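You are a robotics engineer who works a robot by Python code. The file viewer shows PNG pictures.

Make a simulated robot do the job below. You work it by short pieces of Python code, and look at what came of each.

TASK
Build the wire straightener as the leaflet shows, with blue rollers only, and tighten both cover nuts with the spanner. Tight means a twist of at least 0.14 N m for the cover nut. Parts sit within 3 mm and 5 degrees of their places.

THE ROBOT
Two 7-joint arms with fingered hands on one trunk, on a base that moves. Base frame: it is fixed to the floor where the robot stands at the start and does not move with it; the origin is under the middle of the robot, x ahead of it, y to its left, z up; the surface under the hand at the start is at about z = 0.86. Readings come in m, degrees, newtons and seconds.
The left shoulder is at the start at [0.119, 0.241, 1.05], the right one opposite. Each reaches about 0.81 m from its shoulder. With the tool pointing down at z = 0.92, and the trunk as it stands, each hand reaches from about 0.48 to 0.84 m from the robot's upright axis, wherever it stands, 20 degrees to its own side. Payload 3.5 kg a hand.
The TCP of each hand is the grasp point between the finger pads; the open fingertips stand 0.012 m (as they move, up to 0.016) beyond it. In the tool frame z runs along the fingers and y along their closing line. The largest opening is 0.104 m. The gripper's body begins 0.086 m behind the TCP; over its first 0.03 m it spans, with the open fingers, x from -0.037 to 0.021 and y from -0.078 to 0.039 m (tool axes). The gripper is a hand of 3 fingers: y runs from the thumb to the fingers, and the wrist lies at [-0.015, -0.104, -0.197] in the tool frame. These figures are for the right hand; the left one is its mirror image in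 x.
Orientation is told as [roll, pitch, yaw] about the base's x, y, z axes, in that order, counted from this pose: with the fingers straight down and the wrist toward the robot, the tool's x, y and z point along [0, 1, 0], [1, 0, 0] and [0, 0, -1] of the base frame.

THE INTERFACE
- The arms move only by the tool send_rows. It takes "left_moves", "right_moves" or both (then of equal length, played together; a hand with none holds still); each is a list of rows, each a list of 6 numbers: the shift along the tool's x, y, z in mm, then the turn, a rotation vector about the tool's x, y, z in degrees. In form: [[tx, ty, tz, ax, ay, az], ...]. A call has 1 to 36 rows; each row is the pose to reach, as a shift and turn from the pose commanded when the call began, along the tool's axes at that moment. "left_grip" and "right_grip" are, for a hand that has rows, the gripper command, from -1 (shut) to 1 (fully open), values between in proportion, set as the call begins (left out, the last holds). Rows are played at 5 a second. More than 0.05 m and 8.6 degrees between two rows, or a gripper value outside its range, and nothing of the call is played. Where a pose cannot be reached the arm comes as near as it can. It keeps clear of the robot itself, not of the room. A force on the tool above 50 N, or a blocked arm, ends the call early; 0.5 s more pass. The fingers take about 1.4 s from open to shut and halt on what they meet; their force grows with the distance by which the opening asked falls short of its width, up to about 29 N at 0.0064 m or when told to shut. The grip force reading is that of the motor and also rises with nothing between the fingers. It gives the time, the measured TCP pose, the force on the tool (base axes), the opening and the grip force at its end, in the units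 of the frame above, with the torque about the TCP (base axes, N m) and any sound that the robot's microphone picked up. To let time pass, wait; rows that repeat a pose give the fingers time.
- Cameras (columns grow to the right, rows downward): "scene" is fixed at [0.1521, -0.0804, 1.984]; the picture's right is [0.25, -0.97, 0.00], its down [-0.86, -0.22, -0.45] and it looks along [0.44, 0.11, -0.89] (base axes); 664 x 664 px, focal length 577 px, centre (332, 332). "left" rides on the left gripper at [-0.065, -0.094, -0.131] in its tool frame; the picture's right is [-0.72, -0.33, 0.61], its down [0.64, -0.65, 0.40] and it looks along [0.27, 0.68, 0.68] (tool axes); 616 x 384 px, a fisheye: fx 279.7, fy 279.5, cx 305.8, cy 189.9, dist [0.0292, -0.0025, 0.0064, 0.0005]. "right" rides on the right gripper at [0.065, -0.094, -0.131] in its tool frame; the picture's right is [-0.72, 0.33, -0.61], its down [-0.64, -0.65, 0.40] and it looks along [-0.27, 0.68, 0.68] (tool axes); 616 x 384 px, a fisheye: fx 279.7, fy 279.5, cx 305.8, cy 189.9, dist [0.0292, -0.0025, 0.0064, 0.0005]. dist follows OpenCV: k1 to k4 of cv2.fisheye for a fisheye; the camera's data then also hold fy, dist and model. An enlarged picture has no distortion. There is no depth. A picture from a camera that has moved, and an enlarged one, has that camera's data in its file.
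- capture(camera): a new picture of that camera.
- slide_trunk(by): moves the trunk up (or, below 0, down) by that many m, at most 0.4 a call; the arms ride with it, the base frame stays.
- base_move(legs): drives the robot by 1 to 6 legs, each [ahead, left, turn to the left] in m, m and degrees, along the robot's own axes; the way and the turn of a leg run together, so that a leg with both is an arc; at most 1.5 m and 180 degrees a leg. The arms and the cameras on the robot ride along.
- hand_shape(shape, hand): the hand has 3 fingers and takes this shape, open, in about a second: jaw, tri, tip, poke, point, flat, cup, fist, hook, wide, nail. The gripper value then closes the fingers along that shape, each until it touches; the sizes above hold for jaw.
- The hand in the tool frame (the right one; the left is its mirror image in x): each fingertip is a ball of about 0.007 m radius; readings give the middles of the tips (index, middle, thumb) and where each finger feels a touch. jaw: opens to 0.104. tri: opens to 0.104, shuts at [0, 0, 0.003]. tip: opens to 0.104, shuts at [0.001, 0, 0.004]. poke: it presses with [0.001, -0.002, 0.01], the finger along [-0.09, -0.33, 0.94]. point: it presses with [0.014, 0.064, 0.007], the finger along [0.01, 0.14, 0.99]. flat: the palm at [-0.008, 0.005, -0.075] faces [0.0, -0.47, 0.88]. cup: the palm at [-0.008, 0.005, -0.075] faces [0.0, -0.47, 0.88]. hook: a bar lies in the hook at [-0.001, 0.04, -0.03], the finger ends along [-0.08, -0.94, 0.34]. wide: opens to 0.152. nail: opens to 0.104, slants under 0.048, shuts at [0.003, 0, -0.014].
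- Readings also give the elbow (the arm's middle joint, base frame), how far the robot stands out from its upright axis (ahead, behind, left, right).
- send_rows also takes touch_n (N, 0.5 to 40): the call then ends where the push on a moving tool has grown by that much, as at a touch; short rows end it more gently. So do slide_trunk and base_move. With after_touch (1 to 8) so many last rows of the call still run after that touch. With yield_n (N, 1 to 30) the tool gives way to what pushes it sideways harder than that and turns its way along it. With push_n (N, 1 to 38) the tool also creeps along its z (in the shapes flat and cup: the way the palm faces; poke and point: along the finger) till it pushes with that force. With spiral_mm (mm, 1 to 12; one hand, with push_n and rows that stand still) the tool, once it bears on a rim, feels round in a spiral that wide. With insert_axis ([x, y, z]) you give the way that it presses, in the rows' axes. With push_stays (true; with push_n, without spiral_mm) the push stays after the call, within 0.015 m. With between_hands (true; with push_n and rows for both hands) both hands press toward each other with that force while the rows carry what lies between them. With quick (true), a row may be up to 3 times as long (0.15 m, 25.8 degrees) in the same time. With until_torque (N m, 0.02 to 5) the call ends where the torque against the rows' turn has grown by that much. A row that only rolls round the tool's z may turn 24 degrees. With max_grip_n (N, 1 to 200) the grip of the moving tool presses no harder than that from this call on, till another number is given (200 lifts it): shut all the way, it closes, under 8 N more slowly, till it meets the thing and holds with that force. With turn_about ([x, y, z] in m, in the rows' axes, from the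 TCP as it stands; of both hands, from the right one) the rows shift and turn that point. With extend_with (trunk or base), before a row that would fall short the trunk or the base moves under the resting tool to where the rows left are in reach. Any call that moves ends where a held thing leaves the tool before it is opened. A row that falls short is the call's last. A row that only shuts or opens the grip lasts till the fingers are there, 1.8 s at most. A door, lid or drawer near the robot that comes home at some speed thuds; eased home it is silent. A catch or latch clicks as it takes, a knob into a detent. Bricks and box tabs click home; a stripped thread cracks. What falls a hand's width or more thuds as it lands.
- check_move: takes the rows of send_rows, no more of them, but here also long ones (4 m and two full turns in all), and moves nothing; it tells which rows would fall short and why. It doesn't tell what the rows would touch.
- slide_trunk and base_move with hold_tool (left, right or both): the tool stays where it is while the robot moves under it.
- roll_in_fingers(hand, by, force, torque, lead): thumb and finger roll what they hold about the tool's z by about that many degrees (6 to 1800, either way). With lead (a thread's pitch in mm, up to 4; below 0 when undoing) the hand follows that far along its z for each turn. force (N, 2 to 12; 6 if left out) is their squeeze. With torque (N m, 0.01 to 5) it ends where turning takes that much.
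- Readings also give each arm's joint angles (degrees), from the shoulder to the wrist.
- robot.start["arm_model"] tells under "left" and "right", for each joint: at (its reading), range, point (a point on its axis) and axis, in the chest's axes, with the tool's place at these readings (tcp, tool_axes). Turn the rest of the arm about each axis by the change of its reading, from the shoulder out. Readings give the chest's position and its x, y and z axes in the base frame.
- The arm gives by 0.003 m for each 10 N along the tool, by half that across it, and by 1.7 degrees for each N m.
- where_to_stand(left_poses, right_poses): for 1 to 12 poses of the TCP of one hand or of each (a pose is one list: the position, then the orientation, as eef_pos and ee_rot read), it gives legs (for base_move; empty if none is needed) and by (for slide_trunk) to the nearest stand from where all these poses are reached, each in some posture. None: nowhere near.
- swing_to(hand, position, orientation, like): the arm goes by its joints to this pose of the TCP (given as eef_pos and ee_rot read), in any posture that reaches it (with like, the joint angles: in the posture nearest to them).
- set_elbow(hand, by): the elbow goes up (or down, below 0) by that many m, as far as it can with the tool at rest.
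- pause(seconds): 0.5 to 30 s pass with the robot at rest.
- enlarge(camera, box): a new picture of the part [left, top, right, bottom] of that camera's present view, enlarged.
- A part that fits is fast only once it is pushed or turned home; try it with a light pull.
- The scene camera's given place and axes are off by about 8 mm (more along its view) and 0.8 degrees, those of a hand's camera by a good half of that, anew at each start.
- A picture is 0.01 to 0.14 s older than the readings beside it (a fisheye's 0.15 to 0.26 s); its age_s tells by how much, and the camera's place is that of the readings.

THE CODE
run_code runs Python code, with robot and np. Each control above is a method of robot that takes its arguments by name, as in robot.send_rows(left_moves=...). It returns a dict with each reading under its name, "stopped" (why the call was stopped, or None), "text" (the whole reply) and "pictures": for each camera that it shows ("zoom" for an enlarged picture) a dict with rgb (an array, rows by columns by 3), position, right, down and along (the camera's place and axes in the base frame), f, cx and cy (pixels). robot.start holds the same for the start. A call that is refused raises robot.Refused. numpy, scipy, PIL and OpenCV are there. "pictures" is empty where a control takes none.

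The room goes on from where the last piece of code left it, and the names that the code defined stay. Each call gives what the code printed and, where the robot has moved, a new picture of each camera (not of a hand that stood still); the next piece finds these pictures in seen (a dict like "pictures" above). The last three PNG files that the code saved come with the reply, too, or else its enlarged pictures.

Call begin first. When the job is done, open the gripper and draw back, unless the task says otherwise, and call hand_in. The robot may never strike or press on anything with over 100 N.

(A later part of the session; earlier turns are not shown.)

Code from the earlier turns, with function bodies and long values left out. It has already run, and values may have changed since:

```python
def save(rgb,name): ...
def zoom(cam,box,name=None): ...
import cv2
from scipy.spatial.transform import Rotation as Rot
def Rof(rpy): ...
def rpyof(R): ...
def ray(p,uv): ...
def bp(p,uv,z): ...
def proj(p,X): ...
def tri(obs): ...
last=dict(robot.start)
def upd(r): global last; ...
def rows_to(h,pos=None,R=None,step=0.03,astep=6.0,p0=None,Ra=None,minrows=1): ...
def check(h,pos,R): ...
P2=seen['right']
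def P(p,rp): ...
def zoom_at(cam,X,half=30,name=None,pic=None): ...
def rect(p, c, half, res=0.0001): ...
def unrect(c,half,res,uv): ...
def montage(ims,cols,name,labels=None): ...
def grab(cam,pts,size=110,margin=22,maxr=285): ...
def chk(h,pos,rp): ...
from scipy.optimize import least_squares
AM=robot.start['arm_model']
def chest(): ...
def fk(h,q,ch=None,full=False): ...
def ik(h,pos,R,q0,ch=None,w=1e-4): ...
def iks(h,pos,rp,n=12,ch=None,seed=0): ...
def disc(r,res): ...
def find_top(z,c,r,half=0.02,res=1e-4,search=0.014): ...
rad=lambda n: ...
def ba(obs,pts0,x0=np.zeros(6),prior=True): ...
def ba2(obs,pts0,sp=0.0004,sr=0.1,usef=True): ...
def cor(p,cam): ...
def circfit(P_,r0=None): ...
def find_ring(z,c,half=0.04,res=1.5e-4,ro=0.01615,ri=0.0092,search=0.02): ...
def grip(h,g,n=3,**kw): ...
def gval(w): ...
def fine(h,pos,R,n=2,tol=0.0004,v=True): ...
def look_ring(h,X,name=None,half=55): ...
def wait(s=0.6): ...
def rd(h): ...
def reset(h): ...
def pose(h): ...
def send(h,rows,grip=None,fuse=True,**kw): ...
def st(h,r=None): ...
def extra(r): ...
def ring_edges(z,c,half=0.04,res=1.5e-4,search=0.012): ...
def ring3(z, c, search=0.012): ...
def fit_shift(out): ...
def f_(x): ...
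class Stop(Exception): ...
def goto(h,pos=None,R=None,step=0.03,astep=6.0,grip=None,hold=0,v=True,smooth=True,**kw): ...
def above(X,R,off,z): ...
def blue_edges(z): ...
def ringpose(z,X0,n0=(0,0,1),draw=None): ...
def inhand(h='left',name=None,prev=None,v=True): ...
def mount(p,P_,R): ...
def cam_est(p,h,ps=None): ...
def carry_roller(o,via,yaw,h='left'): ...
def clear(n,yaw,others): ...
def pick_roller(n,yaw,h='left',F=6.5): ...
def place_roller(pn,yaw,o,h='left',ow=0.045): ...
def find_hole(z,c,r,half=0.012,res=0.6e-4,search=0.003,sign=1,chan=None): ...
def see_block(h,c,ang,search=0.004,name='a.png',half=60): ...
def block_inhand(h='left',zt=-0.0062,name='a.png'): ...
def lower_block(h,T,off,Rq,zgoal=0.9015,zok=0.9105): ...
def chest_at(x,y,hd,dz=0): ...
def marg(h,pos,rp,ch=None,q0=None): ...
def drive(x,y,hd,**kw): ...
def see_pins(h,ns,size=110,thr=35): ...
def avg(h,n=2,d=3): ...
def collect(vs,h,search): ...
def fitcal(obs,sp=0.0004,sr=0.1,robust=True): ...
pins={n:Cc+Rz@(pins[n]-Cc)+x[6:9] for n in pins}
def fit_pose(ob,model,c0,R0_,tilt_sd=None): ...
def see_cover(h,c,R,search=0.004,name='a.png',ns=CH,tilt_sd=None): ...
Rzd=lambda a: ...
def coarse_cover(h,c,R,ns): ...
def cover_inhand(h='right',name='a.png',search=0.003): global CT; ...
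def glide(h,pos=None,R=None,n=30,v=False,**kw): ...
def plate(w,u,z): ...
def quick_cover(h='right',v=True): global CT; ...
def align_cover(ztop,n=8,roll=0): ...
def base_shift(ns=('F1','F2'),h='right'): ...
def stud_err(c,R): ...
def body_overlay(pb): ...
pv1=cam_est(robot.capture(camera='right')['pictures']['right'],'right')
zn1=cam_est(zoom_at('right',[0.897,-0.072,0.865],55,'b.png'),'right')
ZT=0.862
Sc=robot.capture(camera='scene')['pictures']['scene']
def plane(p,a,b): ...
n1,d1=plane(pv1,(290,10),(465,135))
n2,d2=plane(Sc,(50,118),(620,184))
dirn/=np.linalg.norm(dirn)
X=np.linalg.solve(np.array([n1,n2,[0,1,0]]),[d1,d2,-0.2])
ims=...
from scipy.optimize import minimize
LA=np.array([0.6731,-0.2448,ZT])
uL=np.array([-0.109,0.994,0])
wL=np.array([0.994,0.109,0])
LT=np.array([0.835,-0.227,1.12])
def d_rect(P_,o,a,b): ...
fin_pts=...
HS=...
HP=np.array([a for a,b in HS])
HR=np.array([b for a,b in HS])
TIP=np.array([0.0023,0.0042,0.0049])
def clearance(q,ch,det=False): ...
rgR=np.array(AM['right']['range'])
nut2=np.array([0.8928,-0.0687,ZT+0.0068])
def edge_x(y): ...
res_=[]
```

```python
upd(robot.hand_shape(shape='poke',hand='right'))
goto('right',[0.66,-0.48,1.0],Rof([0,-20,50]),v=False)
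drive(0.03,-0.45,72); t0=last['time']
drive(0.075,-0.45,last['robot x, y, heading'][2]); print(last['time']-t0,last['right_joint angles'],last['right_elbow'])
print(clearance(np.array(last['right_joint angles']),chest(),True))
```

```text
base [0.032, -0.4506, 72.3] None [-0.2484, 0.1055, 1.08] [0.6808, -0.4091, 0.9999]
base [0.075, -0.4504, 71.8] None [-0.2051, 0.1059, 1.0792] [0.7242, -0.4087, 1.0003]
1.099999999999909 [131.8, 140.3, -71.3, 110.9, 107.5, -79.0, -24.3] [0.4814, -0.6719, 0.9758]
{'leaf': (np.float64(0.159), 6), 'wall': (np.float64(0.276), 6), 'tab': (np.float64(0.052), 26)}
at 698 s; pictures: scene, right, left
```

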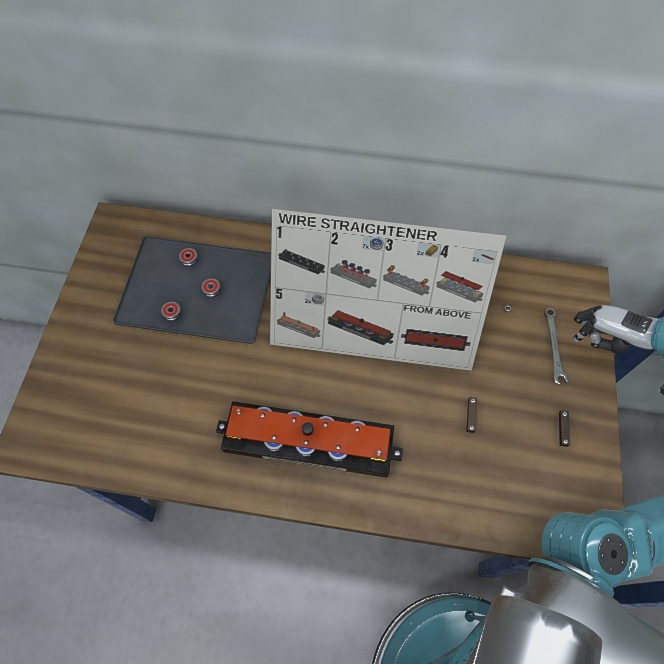

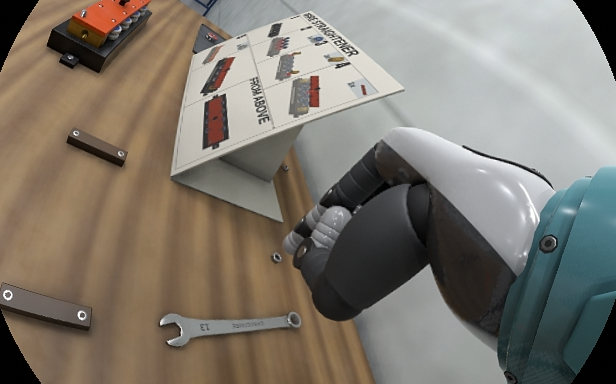

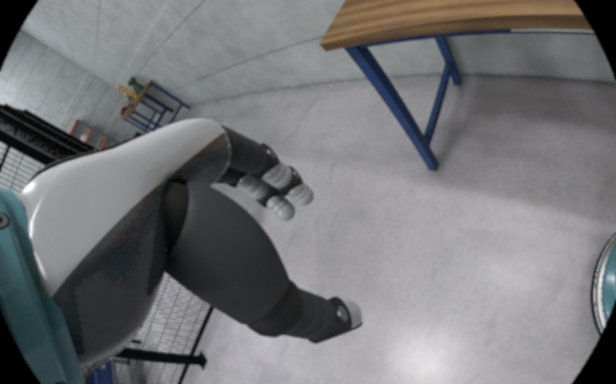

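```python
Rk=Rof([10,-28,70])
def tipto(X,R=None): 
    R=Rk if R is None else R; return np.array(X)-R@TIP
def cl(): print('  q',last['right_joint angles'],'elbow',last['right_elbow'],clearance(np.array(last['right_joint angles']),chest(),True),'chest',last['chest position'])
assert chk('right',list(tipto([0.90,-0.33,0.95])),[10,-28,70])
goto('right',tipto([0.90,-0.33,0.95]),Rk); cl()
r=upd(robot.set_elbow(hand='right',by=0.05)); cl()
goto('right',tipto([0.905,-0.27,0.90]),Rk,step=0.015); cl(); wait()
chk('right',list(tipto(nut2+[0,0.003,0.015])),[10,-28,70])
```

```text
[np.float64(0.9009489754252316), np.float64(-0.33650309270229417), np.float64(0.9519362930944655)] [10, -28, 70] every row is in reach
right t 700.7 est [ 0.9    -0.3369  0.9529] read [0.8991, -0.3372, 0.9539] [10.0, -28.2, 70.1] F [0.7, 1.0, 0.7] T [0.03, 0.01, -0.02] w 0.0001 gf 0.1 stop None
  q [144.2, 106.4, -99.1, 47.3, 123.1, -76.3, -59.1] elbow [0.6133, -0.5495, 1.0244] {'leaf': (np.float64(0.149), 2), 'wall': (np.float64(0.087), 8), 'tab': (np.float64(0.1), 26)} chest [0.1057, -0.3633, 1.0693]
  q [104.6, 106.0, -87.0, 47.4, 151.4, -68.4, -68.0] elbow [0.6063, -0.5633, 1.0627] {'leaf': (np.float64(0.149), 2), 'wall': (np.float64(0.088), 8), 'tab': (np.float64(0.111), 4)} chest [0.1046, -0.3618, 1.0683]
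right t 704.9 est [ 0.9059 -0.2768  0.9017] read [0.9057, -0.2775, 0.9011] [9.9, -27.8, 69.9] F [0.4, -0.4, 0.5] T [0.01, -0.01, 0.02] w 0.0001 gf 0.0 stop None
  q [127.0, 100.9, -112.7, 48.4, 151.6, -59.8, -69.8] elbow [0.6192, -0.5364, 1.0412] {'leaf': (np.float64(0.133), 8), 'wall': (np.float64(0.076), 8), 'tab': (np.float64(0.059), 0)} chest [0.1047, -0.3616, 1.0683]
[np.float64(0.8937489754252316), np.float64(-0.07220309270229416), np.float64(0.8857362930944656)] [10, -28, 70] every row is in reach
at 705 s; pictures: scene, right
```

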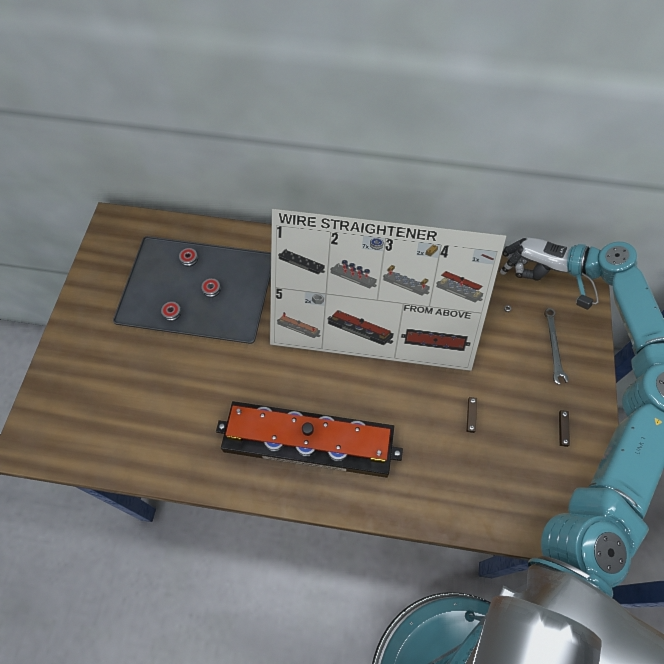

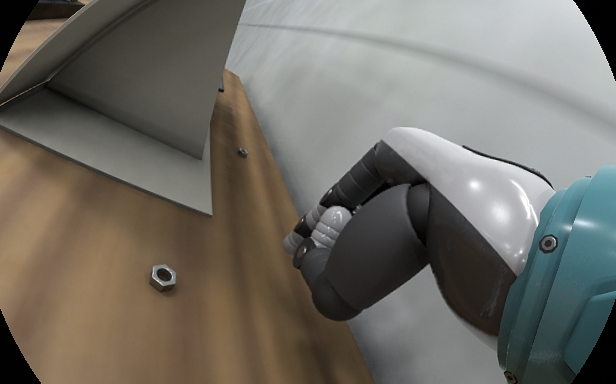

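```python
for y in(-0.21,-0.16,-0.12,-0.095):
    r=goto('right',tipto([0.895+0.109*(-0.069-y),y,0.893]),Rk,step=0.005,touch_n=3); cl()
    if r['stopped'] or clearance(np.array(last['right_joint angles']),chest(),True)['leaf'][0]<0.02: break
wait()
zn2=cam_est(zoom_at('right',nut2,45,'a.png'),'right'); print(proj(zn2,nut2),proj(zn2,pose('right')[0]+pose('right')[1]@TIP))
save(rect(zn2,nut2,0.02,1e-4),'b.png')
```

```text
right t 708.6 est [ 0.9115 -0.2164  0.8948] read [0.9119, -0.2161, 0.8945] [9.8, -27.8, 69.9] F [-0.3, 0.2, 0.3] T [0.01, 0.02, 0.01] w 0.0001 gf 0.0 stop None
  q [125.2, 92.2, -121.2, 45.7, 163.2, -53.3, -72.8] elbow [0.6345, -0.4969, 1.0523] {'leaf': (np.float64(0.101), 0), 'wall': (np.float64(0.064), 8), 'tab': (np.float64(0.052), 0)} chest [0.1047, -0.3614, 1.0683]
  ! off by [ -0.4 -19.8   1.7]
right t 710.3 est [ 0.9055 -0.1863  0.8966] read [0.9055, -0.1863, 0.8966] [9.8, -27.8, 69.9] F [-0.1, 0.4, 0.9] T [0.01, 0.0, -0.02] w 0.0001 gf 0.0 stop None
  q [124.0, 89.9, -121.0, 48.0, 163.9, -49.3, -71.2] elbow [0.6349, -0.4856, 1.0568] {'leaf': (np.float64(0.075), 12), 'wall': (np.float64(0.066), 8), 'tab': (np.float64(0.055), 4)} chest [0.1047, -0.3613, 1.0683]
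right t 713.1 est [ 0.9023 -0.1264  0.8941] read [0.9031, -0.1262, 0.8932] [9.9, -27.8, 69.9] F [0.1, -0.5, -0.3] T [-0.01, 0.0, 0.01] w 0.0001 gf 0.1 stop None
  q [105.2, 81.9, -103.8, 44.3, 165.0, -45.3, -69.4] elbow [0.6422, -0.4413, 1.0538] {'leaf': (np.float64(0.034), 12), 'wall': (np.float64(0.062), 8), 'tab': (np.float64(0.051), 0)} chest [0.1047, -0.3613, 1.0683]
right t 714.7 est [ 0.8994 -0.1014  0.8951] read [0.9007, -0.1013, 0.8953] [10.2, -28.3, 69.8] F [0.3, 0.3, 0.3] T [-0.01, -0.01, 0.02] w 0.0001 gf 0.1 stop None
  q [98.6, 79.3, -93.7, 43.4, 160.3, -44.2, -66.3] elbow [0.6415, -0.4289, 1.0515] {'leaf': (np.float64(0.026), 12), 'wall': (np.float64(0.061), 8), 'tab': (np.float64(0.054), 4)} chest [0.1059, -0.3607, 1.068]
[339.9399 317.6383] [541.9609 335.0445]
at 715 s; pictures: scene, right, a.png, b.png
```

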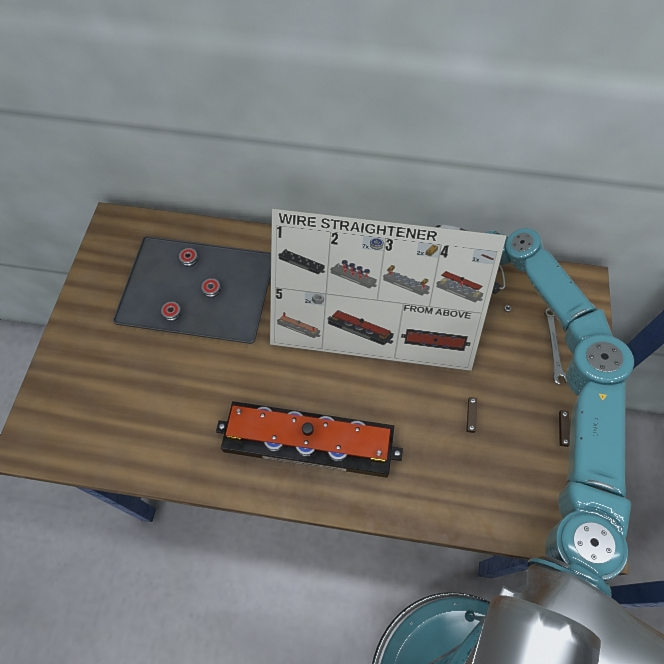

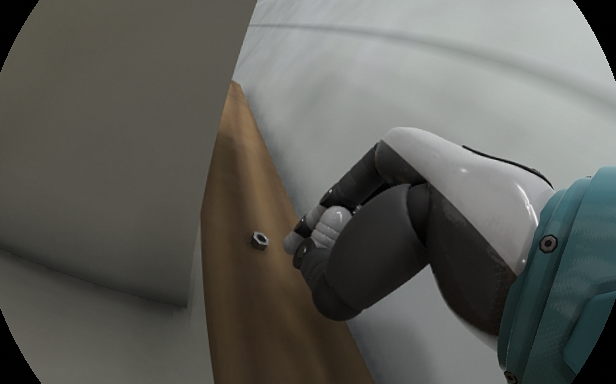

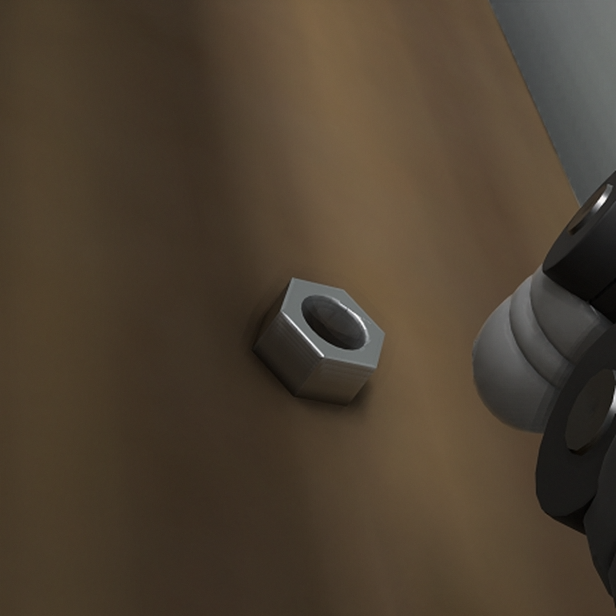

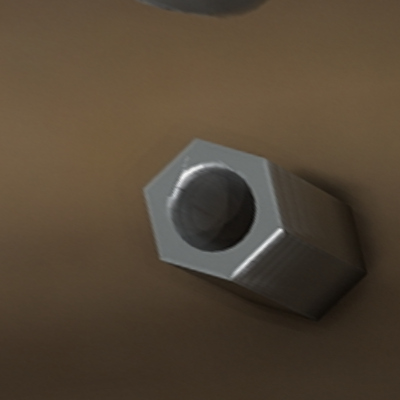

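```python
nut2=np.array([0.892,-0.0700,ZT+0.0068]); qn=np.array(last['right_joint angles'])
def ik_near(pos,R,q0):
    f=lambda q:(lambda pr:np.r_[pr[0]-pos,0.2*Rot.from_matrix(pr[1].T@R).as_rotvec(),2e-5*(q-q0)])(fk('right',q))
    s=least_squares(f,np.clip(q0,rgR[:,0]+.01,rgR[:,1]-.01),bounds=(rgR[:,0],rgR[:,1]),x_scale=50); return s.x,np.linalg.norm(s.fun[:6])
for rp in[(10,-28,70),(16,-28,66),(10,-28,76),(5,-28,80),(16,-30,70),(10,-32,74),(14,-28,72)]:
    R=Rof(rp); q,e=ik_near(tipto(nut2+[0,0,0.0055],R),R,qn); print(rp,q.round(0),round(e,4),clearance(q,chest(),True))
```

```text
(10, -28, 70) [ 95.  76. -93.  43. 163. -41. -68.] 0.0 {'leaf': (np.float64(0.033), 12), 'wall': (np.float64(0.066), 8), 'tab': (np.float64(0.034), 4)}
(16, -28, 66) [ 91.  74. -88.  38. 164. -45. -65.] 0.0 {'leaf': (np.float64(0.035), 12), 'wall': (np.float64(0.06), 8), 'tab': (np.float64(0.034), 0)}
(10, -28, 76) [ 93.  66. -89.  21. 164. -58. -75.] 0.0001 {'leaf': (np.float64(0.025), 19), 'wall': (np.float64(0.059), 14), 'tab': (np.float64(0.034), 4)}
(5, -28, 80) [ 95.  69. -91.  27. 164. -55. -78.] 0.0 {'leaf': (np.float64(0.028), 19), 'wall': (np.float64(0.062), 14), 'tab': (np.float64(0.034), 4)}
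(16, -30, 70) [ 88.  68. -81.  25. 164. -55. -71.] 0.0 {'leaf': (np.float64(0.035), 19), 'wall': (np.float64(0.057), 8), 'tab': (np.float64(0.032), 4)}
(10, -32, 74) [ 85.  72. -78.  34. 164. -50. -76.] 0.0 {'leaf': (np.float64(0.039), 5), 'wall': (np.float64(0.065), 8), 'tab': (np.float64(0.031), 4)}
(14, -28, 72) [ 92.  67. -87.  22. 164. -57. -71.] 0.0 {'leaf': (np.float64(0.028), 19), 'wall': (np.float64(0.057), 8), 'tab': (np.float64(0.034), 0)}
at 715 s; pictures: none, as the robot has not moved
```

```python
r=goto('right',tipto([0.894,-0.088,0.883]),Rk,step=0.004,touch_n=3); cl()
r=goto('right',tipto(nut2+[0,0,0.013]),Rk,step=0.004,touch_n=3,hold=1); cl(); wait()
zn2=cam_est(zoom_at('right',nut2,45,'a.png'),'right'); print(proj(zn2,nut2),proj(zn2,pose('right')[0]+pose('right')[1]@TIP))
r=goto('right',tipto(nut2+[0,0,0.000]),Rk,step=0.001,touch_n=2.5); extra(r); r=wait(); extra(r); print(pose('right')[0]+Rk@TIP)
zn3=cam_est(zoom_at('right',nut2,45,'b.png'),'right')
```

```text
right t 716.6 est [ 0.895  -0.0941  0.885 ] read [0.8952, -0.0927, 0.885] [10.3, -28.2, 69.9] F [0.5, 0.4, -0.8] T [-0.01, 0.01, 0.02] w 0.0001 gf 0.1 stop None
  q [88.4, 78.3, -82.0, 44.1, 157.2, -42.6, -65.8] elbow [0.6401, -0.4272, 1.0428] {'leaf': (np.float64(0.029), 12), 'wall': (np.float64(0.065), 8), 'tab': (np.float64(0.042), 4)} chest [0.1057, -0.3617, 1.0688]
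right t 718.0 est [ 0.8932 -0.0766  0.8838] read [0.8942, -0.0772, 0.8839] [9.9, -27.8, 70.1] F [0.0, -0.8, 0.0] T [-0.02, -0.01, 0.01] w 0.0001 gf 0.1 stop None
  q [86.9, 75.9, -77.2, 42.6, 151.7, -42.6, -62.7] elbow [0.6459, -0.4152, 1.0362] {'leaf': (np.float64(0.028), 12), 'wall': (np.float64(0.066), 8), 'tab': (np.float64(0.042), 4)} chest [0.1051, -0.363, 1.0675]
[304.3402 317.8773] [378.766  230.6306]
right t 721.9 est [ 0.893  -0.0765  0.8744] read [0.893, -0.0766, 0.8744] [10.0, -28.0, 70.0] F [0.4, -1.4, 1.5] T [-0.01, 0.02, -0.01] w 0.0001 gf 0.0 stop stopped in row 14 (right hand): the force on the tool changed by as much as was asked; the commanded pose now lies on the row's line, as far along as the tool got
   > right_touch: [[0.0014, 0.0001, 0.0093], -, -]
   > stopped in row 14 (right hand): the force on the tool changed by as much as was asked; the commanded pose now lies on the row's line, as far along as the tool got
   > left_mean force: [0.4, 0.0, 0.32]
   > right_mean force: [-0.06, 0.07, 0.99]
   > right_touch: [[0.0011, 0.0004, 0.0088], -, -]
[ 0.8921 -0.07    0.8725]
at 723 s; pictures: scene, right, a.png, b.png
```

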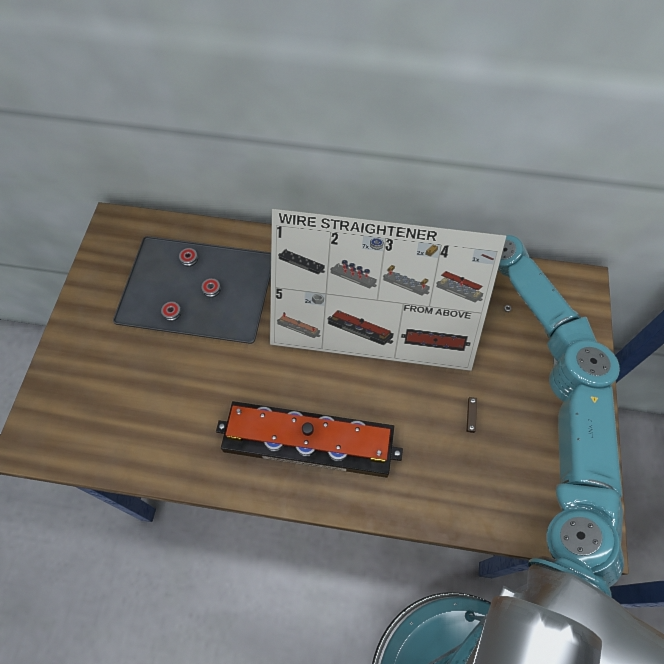

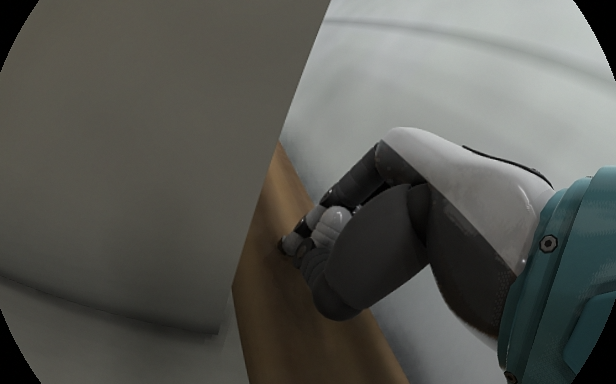

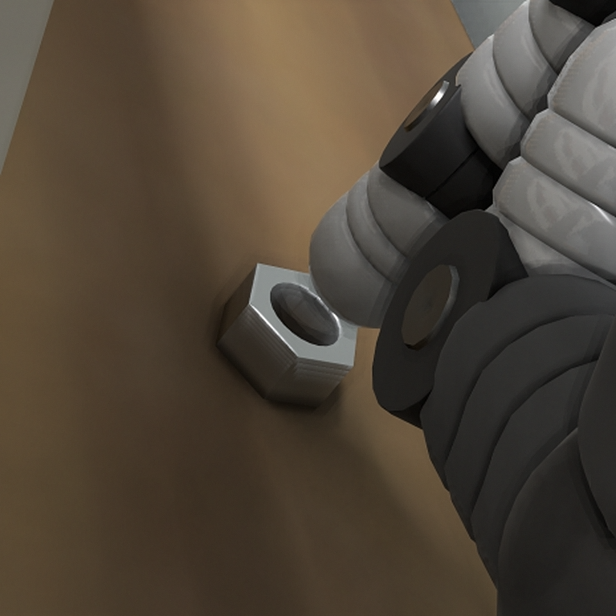

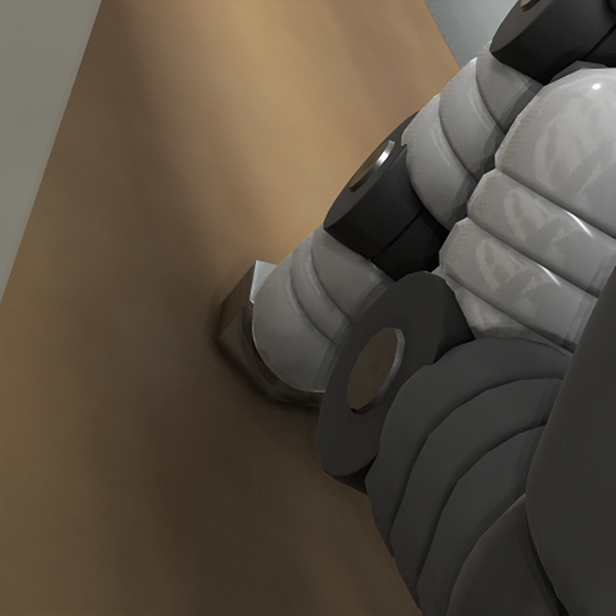

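```python
goto('right',pose('right')[0]-[0,0,0.0006],hold=1,v=False); print(wait()['right_mean force'])
goto('right',pose('right')[0]-uL*0.025,step=0.003); r=wait(); extra(r); cl()
zoom('right',[245,200,335,290],'a.png')
```

```text
[-0.38, -0.41, 3.0]
right t 726.1 est [ 0.8957 -0.1012  0.8733] read [0.8955, -0.1008, 0.8719] [9.9, -27.9, 70.1] F [-0.3, 0.4, 0.2] T [-0.01, 0.02, 0.04] w 0.0001 gf 0.1 stop None
   > left_mean force: [-0.03, -0.14, 0.2]
   > right_mean force: [0.6, -0.14, -0.34]
  q [71.4, 78.1, -59.8, 44.7, 149.0, -43.6, -63.7] elbow [0.6401, -0.4341, 1.0252] {'leaf': (np.float64(0.034), 12), 'wall': (np.float64(0.067), 8), 'tab': (np.float64(0.03), 0)} chest [0.105, -0.3606, 1.0684]
at 727 s; pictures: scene, right, a.png
```

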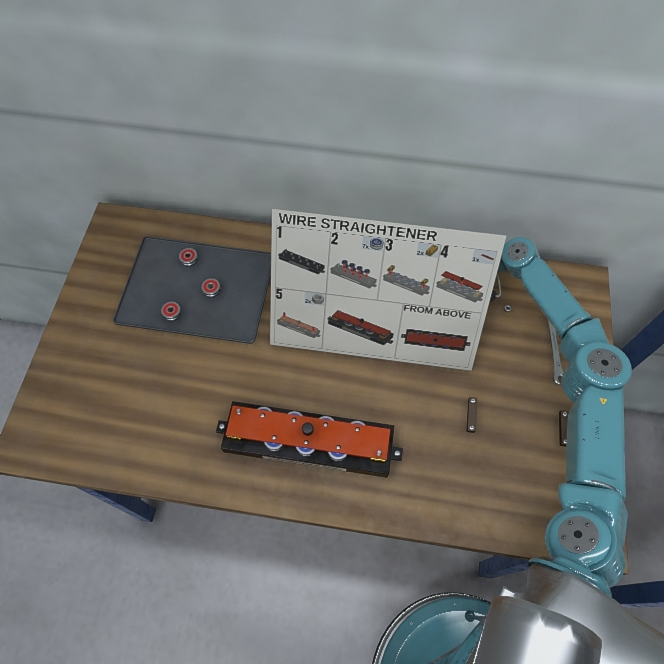

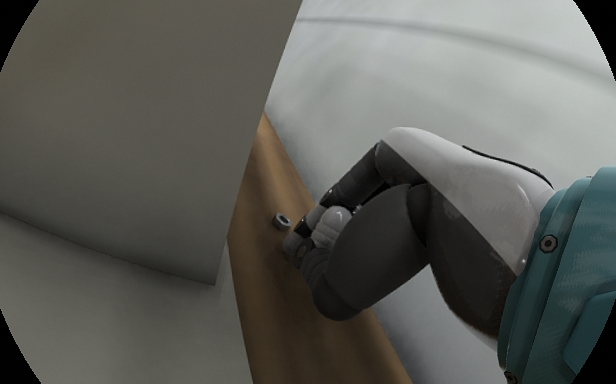

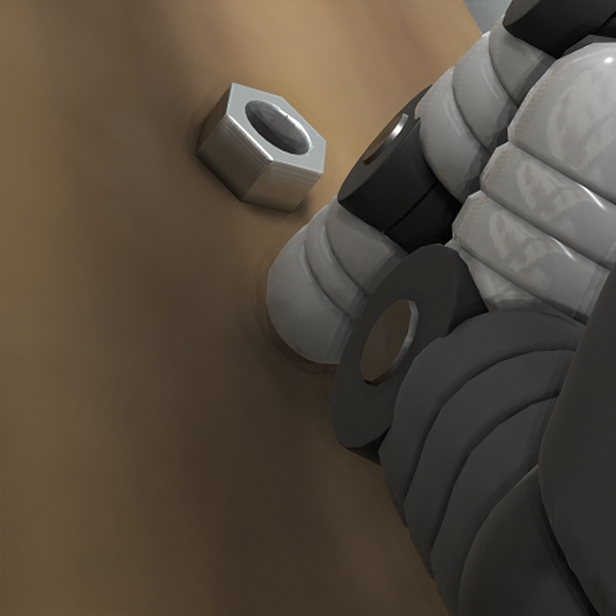

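```python
def find_nut(h,X,search=0.008,name='a.png',half=45):
    p=cam_est(robot.capture(camera=h)['pictures'][h],h); z=cam_est(zoom_at(h,X,half,pic=p),h)
    Y,r,k,im=find_hole(z,X,0.0044,half=search+0.009,res=0.8e-4,search=search)
    montage([cv2.resize(im,(300,300)),cv2.resize(z['rgb'],(300,300))],2,name); print('  nut',Y,round(r*1000,2),k); return Y,r,k,z
def tipnow(): p,R=pose('right'); return p+R@TIP
ZF=None
def sweep(nut,goal,L):
    global ZF
    u=np.r_[(goal-nut)[:2],0]; u/=np.linalg.norm(u); s=nut-u*0.0165
    goto('right',tipto([s[0],s[1],0.8835]),Rk,step=0.008,v=False)
    if ZF is None:
        r=goto('right',tipto([s[0],s[1],0.864]),Rk,step=0.0015,touch_n=2,v=False); ZF=tipnow()[2]+0.0008; print('  floor',ZF,r.get('right_touch'))
    r=goto('right',tipto([s[0],s[1],ZF]),Rk,step=0.003,touch_n=3,v=False)
    r=goto('right',tipto(np.r_[(s+u*(L+0.004))[:2],ZF]),Rk,step=0.003,touch_n=3,v=False)
    if r['stopped']: print('  touched',r['right_ft_force'])
    t=tipnow(); goto('right',tipto(t-u*0.003+[0,0,0.0145]),Rk,step=0.006,v=False); wait()
    return np.r_[(t+u*0.0125)[:2],nut[2]]
goto('right',pose('right')[0]+[0,0,0.013],step=0.005,v=False); wait()
n2,_,k,_=find_nut('right',nut2,name='b.png')
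goal=np.array([0.915,-0.33,0])
g=sweep(n2,goal,0.025); cl(); print(g)
n2,_,k,_=find_nut('right',g)
```

```text
nut [ 0.8934 -0.0685  0.8688] 4.24 62
  floor 0.8662760833221288 [[0.0011, -0.0018, 0.0076], None, None]
  q [73.3, 75.1, -56.0, 42.2, 142.1, -45.0, -60.4] elbow [0.6414, -0.4165, 1.0251] {'leaf': (np.float64(0.031), 12), 'wall': (np.float64(0.065), 8), 'tab': (np.float64(0.04), 4)} chest [0.105, -0.3606, 1.0684]
[ 0.8955 -0.0934  0.8688]
  nut [ 0.9008 -0.0982  0.8688] 4.23 72
at 740 s; pictures: scene, right, b.png, a.png
```

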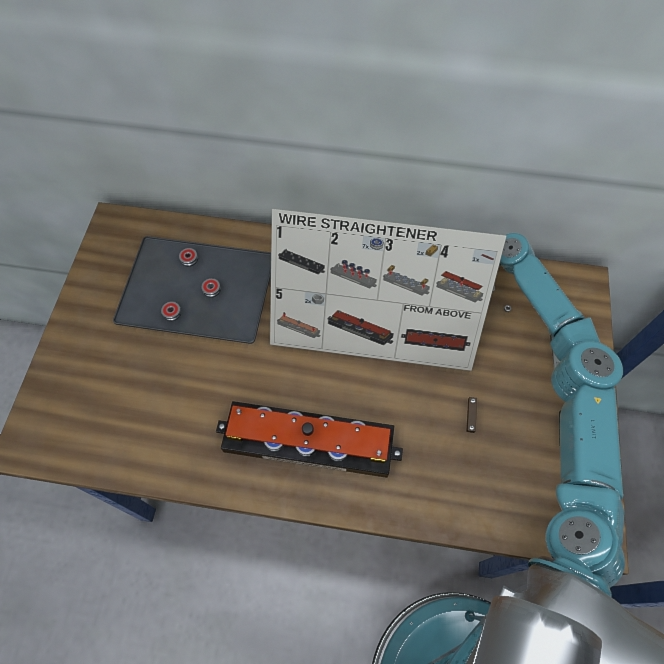

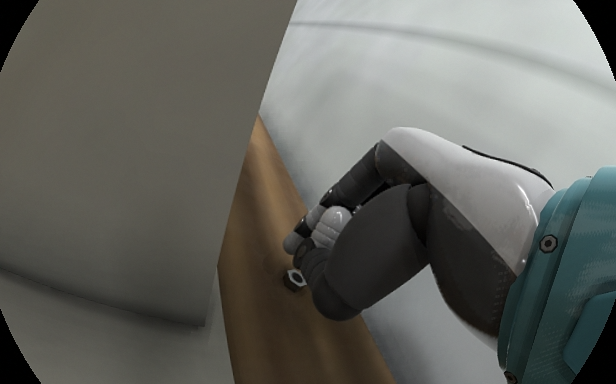

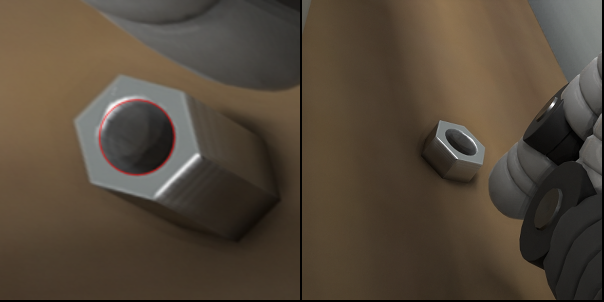

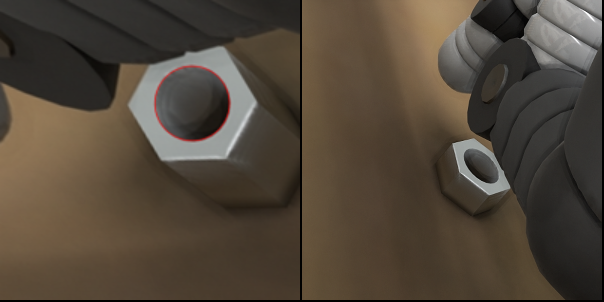

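```python
goal=np.array([0.905,-0.40,0])
for it in range(9):
    g=sweep(n2,goal,0.028)
    goto('right',tipto(g+[0.008,-0.012,0.018]),Rk,step=0.01,v=False); wait()
    m,r_,k,_=find_nut('right',g,0.012)
    if m is None or k<45 or abs(r_-0.0042)>0.0006: print('unsure'); break
    n2=m
    if n2[1]<-0.30: break
cl()
```

```text
nut [ 0.9121 -0.122   0.8688] 4.21 51
  nut [ 0.9203 -0.1551  0.8688] 4.13 31
unsure
  q [62.4, 80.6, -45.4, 36.0, 147.5, -55.5, -67.6] elbow [0.6388, -0.4458, 1.027] {'leaf': (np.float64(0.072), 12), 'wall': (np.float64(0.049), 8), 'tab': (np.float64(0.046), 0)} chest [0.105, -0.3606, 1.0684]
at 759 s; pictures: scene, right, a.png
```

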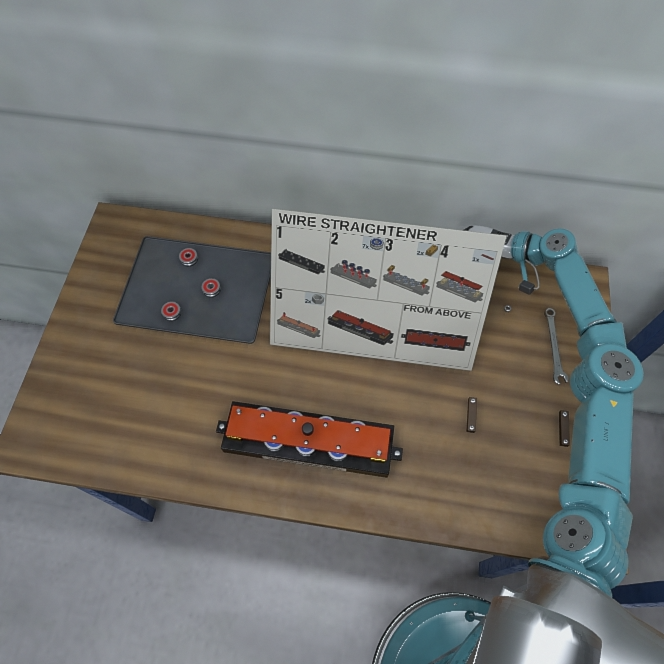

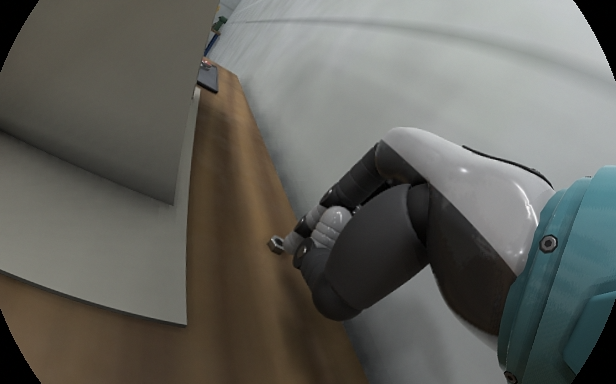

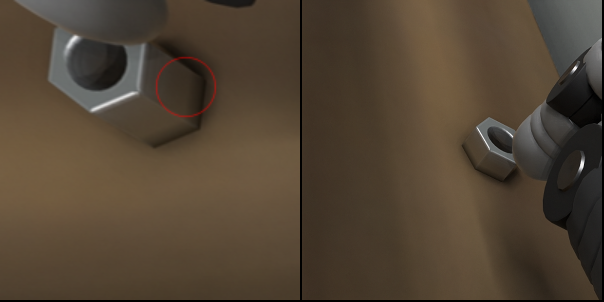

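```python
goto('right',tipto([0.935,-0.158,0.892]),Rk,step=0.01,v=False); wait()
n2,r_,k,_=find_nut('right',np.array([0.9235,-0.1425,nut2[2]]),0.006,'b.png'); assert k>45
BI=np.array([0.004,0,0])
g=sweep(n2+BI,np.array([0.88,-0.36,0]),0.025)-BI; print(g)
goto('right',tipto(g+[0.014,-0.015,0.023]),Rk,step=0.01,v=False); wait()
m,r_,k,_=find_nut('right',g,0.012); cl()
```

```text
nut [ 0.9275 -0.1406  0.8688] 4.25 62
  ! off by [ -5.5 -27.5   7. ]
  ! off by [ -5.4 -20.5  18.1]
[ 0.9213 -0.1644  0.8688]
  nut [ 0.9221 -0.1575  0.8688] 4.12 28
  q [77.1, 66.7, 10.7, 13.3, 79.5, -75.0, -71.0] elbow [0.6403, -0.3961, 1.0309] {'leaf': (np.float64(0.092), 12), 'wall': (np.float64(0.035), 8), 'tab': (np.float64(0.053), 4)} chest [0.1057, -0.361, 1.0673]
at 772 s; pictures: scene, right, b.png, a.png
```

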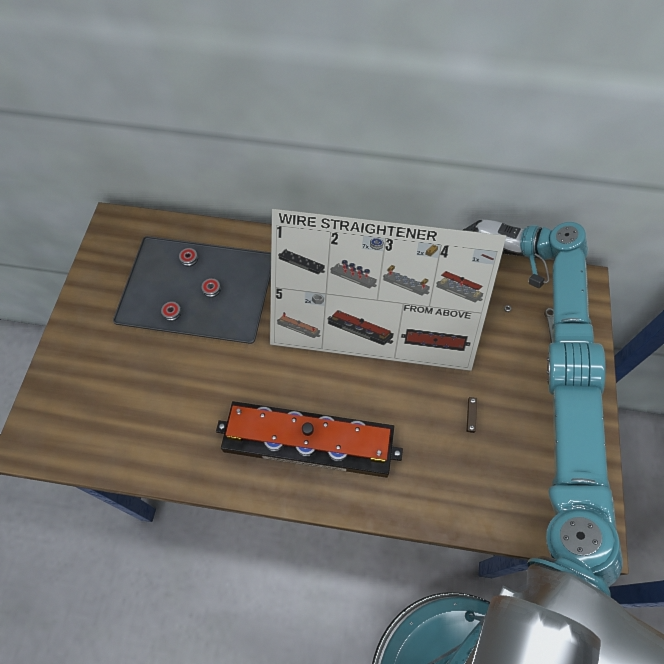

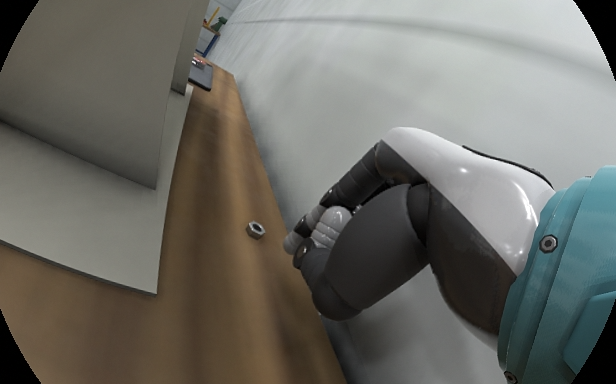

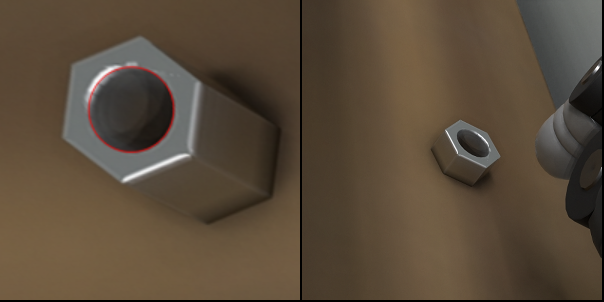

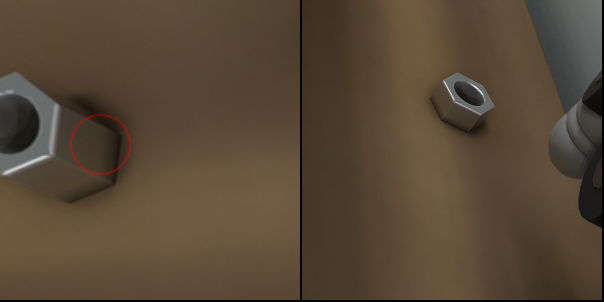

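```python
qn=np.array([75,75,-50,42,140,-50,-60.])
for rp in[(10,-28,60),(16,-28,55),(20,-28,50),(10,-32,55),(20,-24,45)]:
    R=Rof(rp); o_=[]
    for X in([0.934,-0.123,0.8665],[0.934,-0.123,0.885],[0.92,-0.17,0.8665],[0.90,-0.25,0.8665]):
        q,e=ik_near(tipto(X,R),R,qn); c_=clearance(q,chest(),True); o_.append((int(q[3]),round(float(e),3),float(c_['leaf'][0]),float(c_['wall'][0]),float(c_['tab'][0])))
    print(rp,o_)
```

```text
(10, -28, 60) [(43, 0.0, 0.051, 0.034, 0.026), (45, 0.0, 0.042, 0.034, 0.045), (55, 0.0, 0.06, 0.053, 0.026), (66, 0.0, 0.118, 0.082, 0.026)]
(16, -28, 55) [(42, 0.0, 0.052, 0.032, 0.026), (43, 0.0, 0.042, 0.032, 0.044), (54, 0.0, 0.06, 0.051, 0.026), (65, 0.0, 0.118, 0.079, 0.004)]
(20, -28, 50) [(45, 0.0, 0.049, 0.03, 0.026), (46, 0.0, 0.039, 0.03, 0.044), (56, 0.0, 0.056, 0.049, 0.026), (66, 0.0, 0.115, 0.078, -0.001)]
(10, -32, 55) [(54, 0.0, 0.046, 0.037, 0.023), (56, 0.0, 0.036, 0.037, 0.041), (64, 0.0, 0.051, 0.056, 0.023), (73, 0.0, 0.11, 0.085, 0.023)]
(20, -24, 45) [(51, 0.0, 0.039, 0.03, 0.025), (52, 0.0, 0.029, 0.03, 0.044), (62, 0.0, 0.039, 0.049, 0.026), (72, 0.0, 0.097, 0.077, 0.026)]
at 772 s; pictures: none, as the robot has not moved
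```

```python
_send0=send
def send(h,rows,grip=None,fuse=True,**kw):
    p,R=pose(h); r=_send0(h,rows,grip,fuse,**kw)
    if not r['stopped'] and not any(k in kw for k in('push_n','yield_n','extend_with','turn_about')):
        if np.linalg.norm(rd(h)[0]-(p+R@np.array(rows[-1][:3],float)/1000))>0.008: extra(r); raise Stop('fell short')
    return r
Rk=Rof([10,-28,58])
goto('right',tipto([0.925,-0.18,0.895]),Rk,step=0.01,v=False); cl(); avg('right',1)
n2,r_,k,_=find_nut('right',np.array([0.9275,-0.1406,nut2[2]]),0.008,'b.png'); assert k>45
for it in range(2):
    g=sweep(n2+BI,np.array([0.885,-0.36,0]),0.025)-BI; print(g)
    goto('right',tipto(g+[0.012,-0.015,0.024]),Rk,step=0.01,v=False); wait()
    m,r_,k,_=find_nut('right',g,0.016); cl()
    if k<45: break
    n2=m
```

```text
q [24.4, 63.9, 36.5, 58.5, 85.8, -59.8, -37.0] elbow [0.6179, -0.4595, 0.9479] {'leaf': (np.float64(0.055), 12), 'wall': (np.float64(0.049), 6), 'tab': (np.float64(0.023), 26)} chest [0.1056, -0.3601, 1.0643]
  nut [ 0.9227 -0.1421  0.8688] 4.2 65
[ 0.9182 -0.1665  0.8688]
  nut [ 0.9175 -0.173   0.8688] 4.24 70
  q [25.7, 63.9, 35.7, 56.7, 86.3, -59.5, -38.9] elbow [0.6201, -0.4598, 0.9455] {'leaf': (np.float64(0.059), 12), 'wall': (np.float64(0.045), 6), 'tab': (np.float64(0.023), 26)} chest [0.1056, -0.3601, 1.0643]
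[ 0.9127 -0.1976  0.8688]
  nut [ 0.9076 -0.2036  0.8688] 4.24 69
  q [18.0, 62.8, 45.5, 59.8, 86.2, -63.0, -39.1] elbow [0.6114, -0.4769, 0.9416] {'leaf': (np.float64(0.082), 12), 'wall': (np.float64(0.053), 6), 'tab': (np.float64(0.016), 26)} chest [0.1056, -0.3601, 1.0643]
at 796 s; pictures: scene, right, b.png, a.png
```

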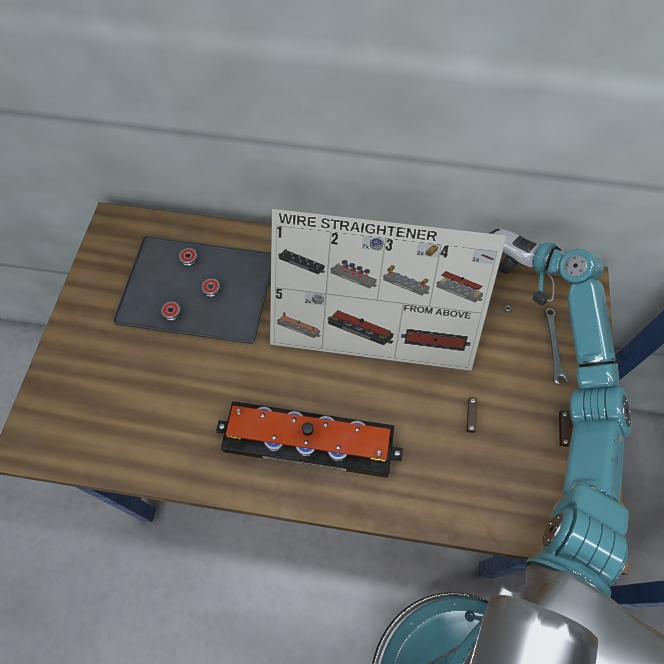

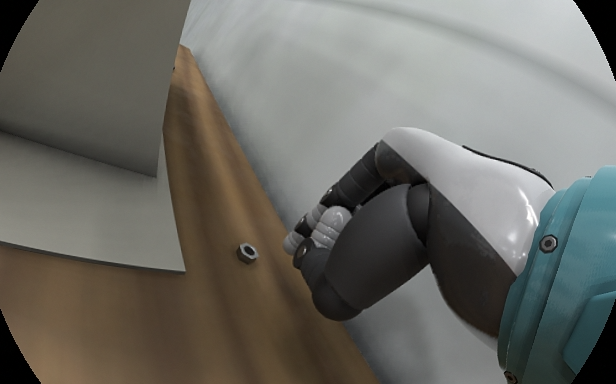

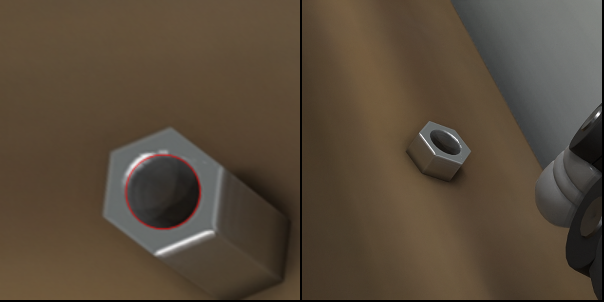

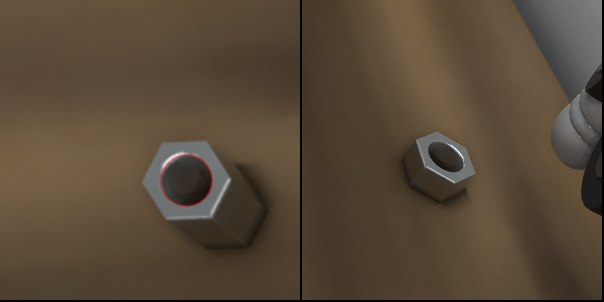

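```python
r=upd(robot.set_elbow(hand='right',by=0.13)); cl()
BI=np.array([0.002,0,0])
for it in range(5):
    if last['right_elbow'][2]<0.99: upd(robot.set_elbow(hand='right',by=0.08))
    g=sweep(n2+BI,np.array([0.885,-0.40,0]),0.025)-BI
    goto('right',tipto(g+[0.012,-0.015,0.024]),Rk,step=0.01,v=False); wait()
    m,r_,k,_=find_nut('right',g,0.016); cl()
    if k<45: break
    n2=m
    if n2[1]<-0.315: break
```

```text
q [22.1, 61.0, 47.0, 59.8, 81.0, -66.2, -39.8] elbow [0.6142, -0.4662, 0.937] {'leaf': (np.float64(0.083), 12), 'wall': (np.float64(0.053), 6), 'tab': (np.float64(0.011), 26)} chest [0.1055, -0.3602, 1.0647]
  nut [ 0.8942 -0.2325  0.8688] 4.25 56
  q [-26.6, 71.0, 58.7, 63.5, 118.9, -47.8, -44.6] elbow [0.6093, -0.5458, 0.9946] {'leaf': (np.float64(0.109), 12), 'wall': (np.float64(0.064), 6), 'tab': (np.float64(0.053), 0)} chest [0.1064, -0.3602, 1.0636]
  nut [ 0.9023 -0.26    0.8688] 4.24 70
  q [-33.2, 66.1, 67.4, 68.5, 117.3, -50.0, -43.7] elbow [0.5953, -0.5641, 0.9851] {'leaf': (np.float64(0.131), 8), 'wall': (np.float64(0.081), 6), 'tab': (np.float64(0.052), 0)} chest [0.1053, -0.3599, 1.0618]
  nut [ 0.8939 -0.2929  0.8688] 4.21 66
  q [-45.8, 67.0, 72.5, 64.7, 129.6, -49.2, -51.6] elbow [0.5929, -0.5772, 1.0033] {'leaf': (np.float64(0.151), 8), 'wall': (np.float64(0.078), 6), 'tab': (np.float64(0.053), 0)} chest [0.1055, -0.3595, 1.0628]
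  nut [ 0.8867 -0.324   0.8688] 4.2 64
  q [-44.5, 62.8, 76.0, 65.3, 126.4, -54.1, -52.1] elbow [0.5787, -0.5906, 0.9944] {'leaf': (np.float64(0.17), 8), 'wall': (np.float64(0.089), 6), 'tab': (np.float64(0.053), 0)} chest [0.1055, -0.3595, 1.0628]
at 843 s; pictures: scene, right, a.png
```

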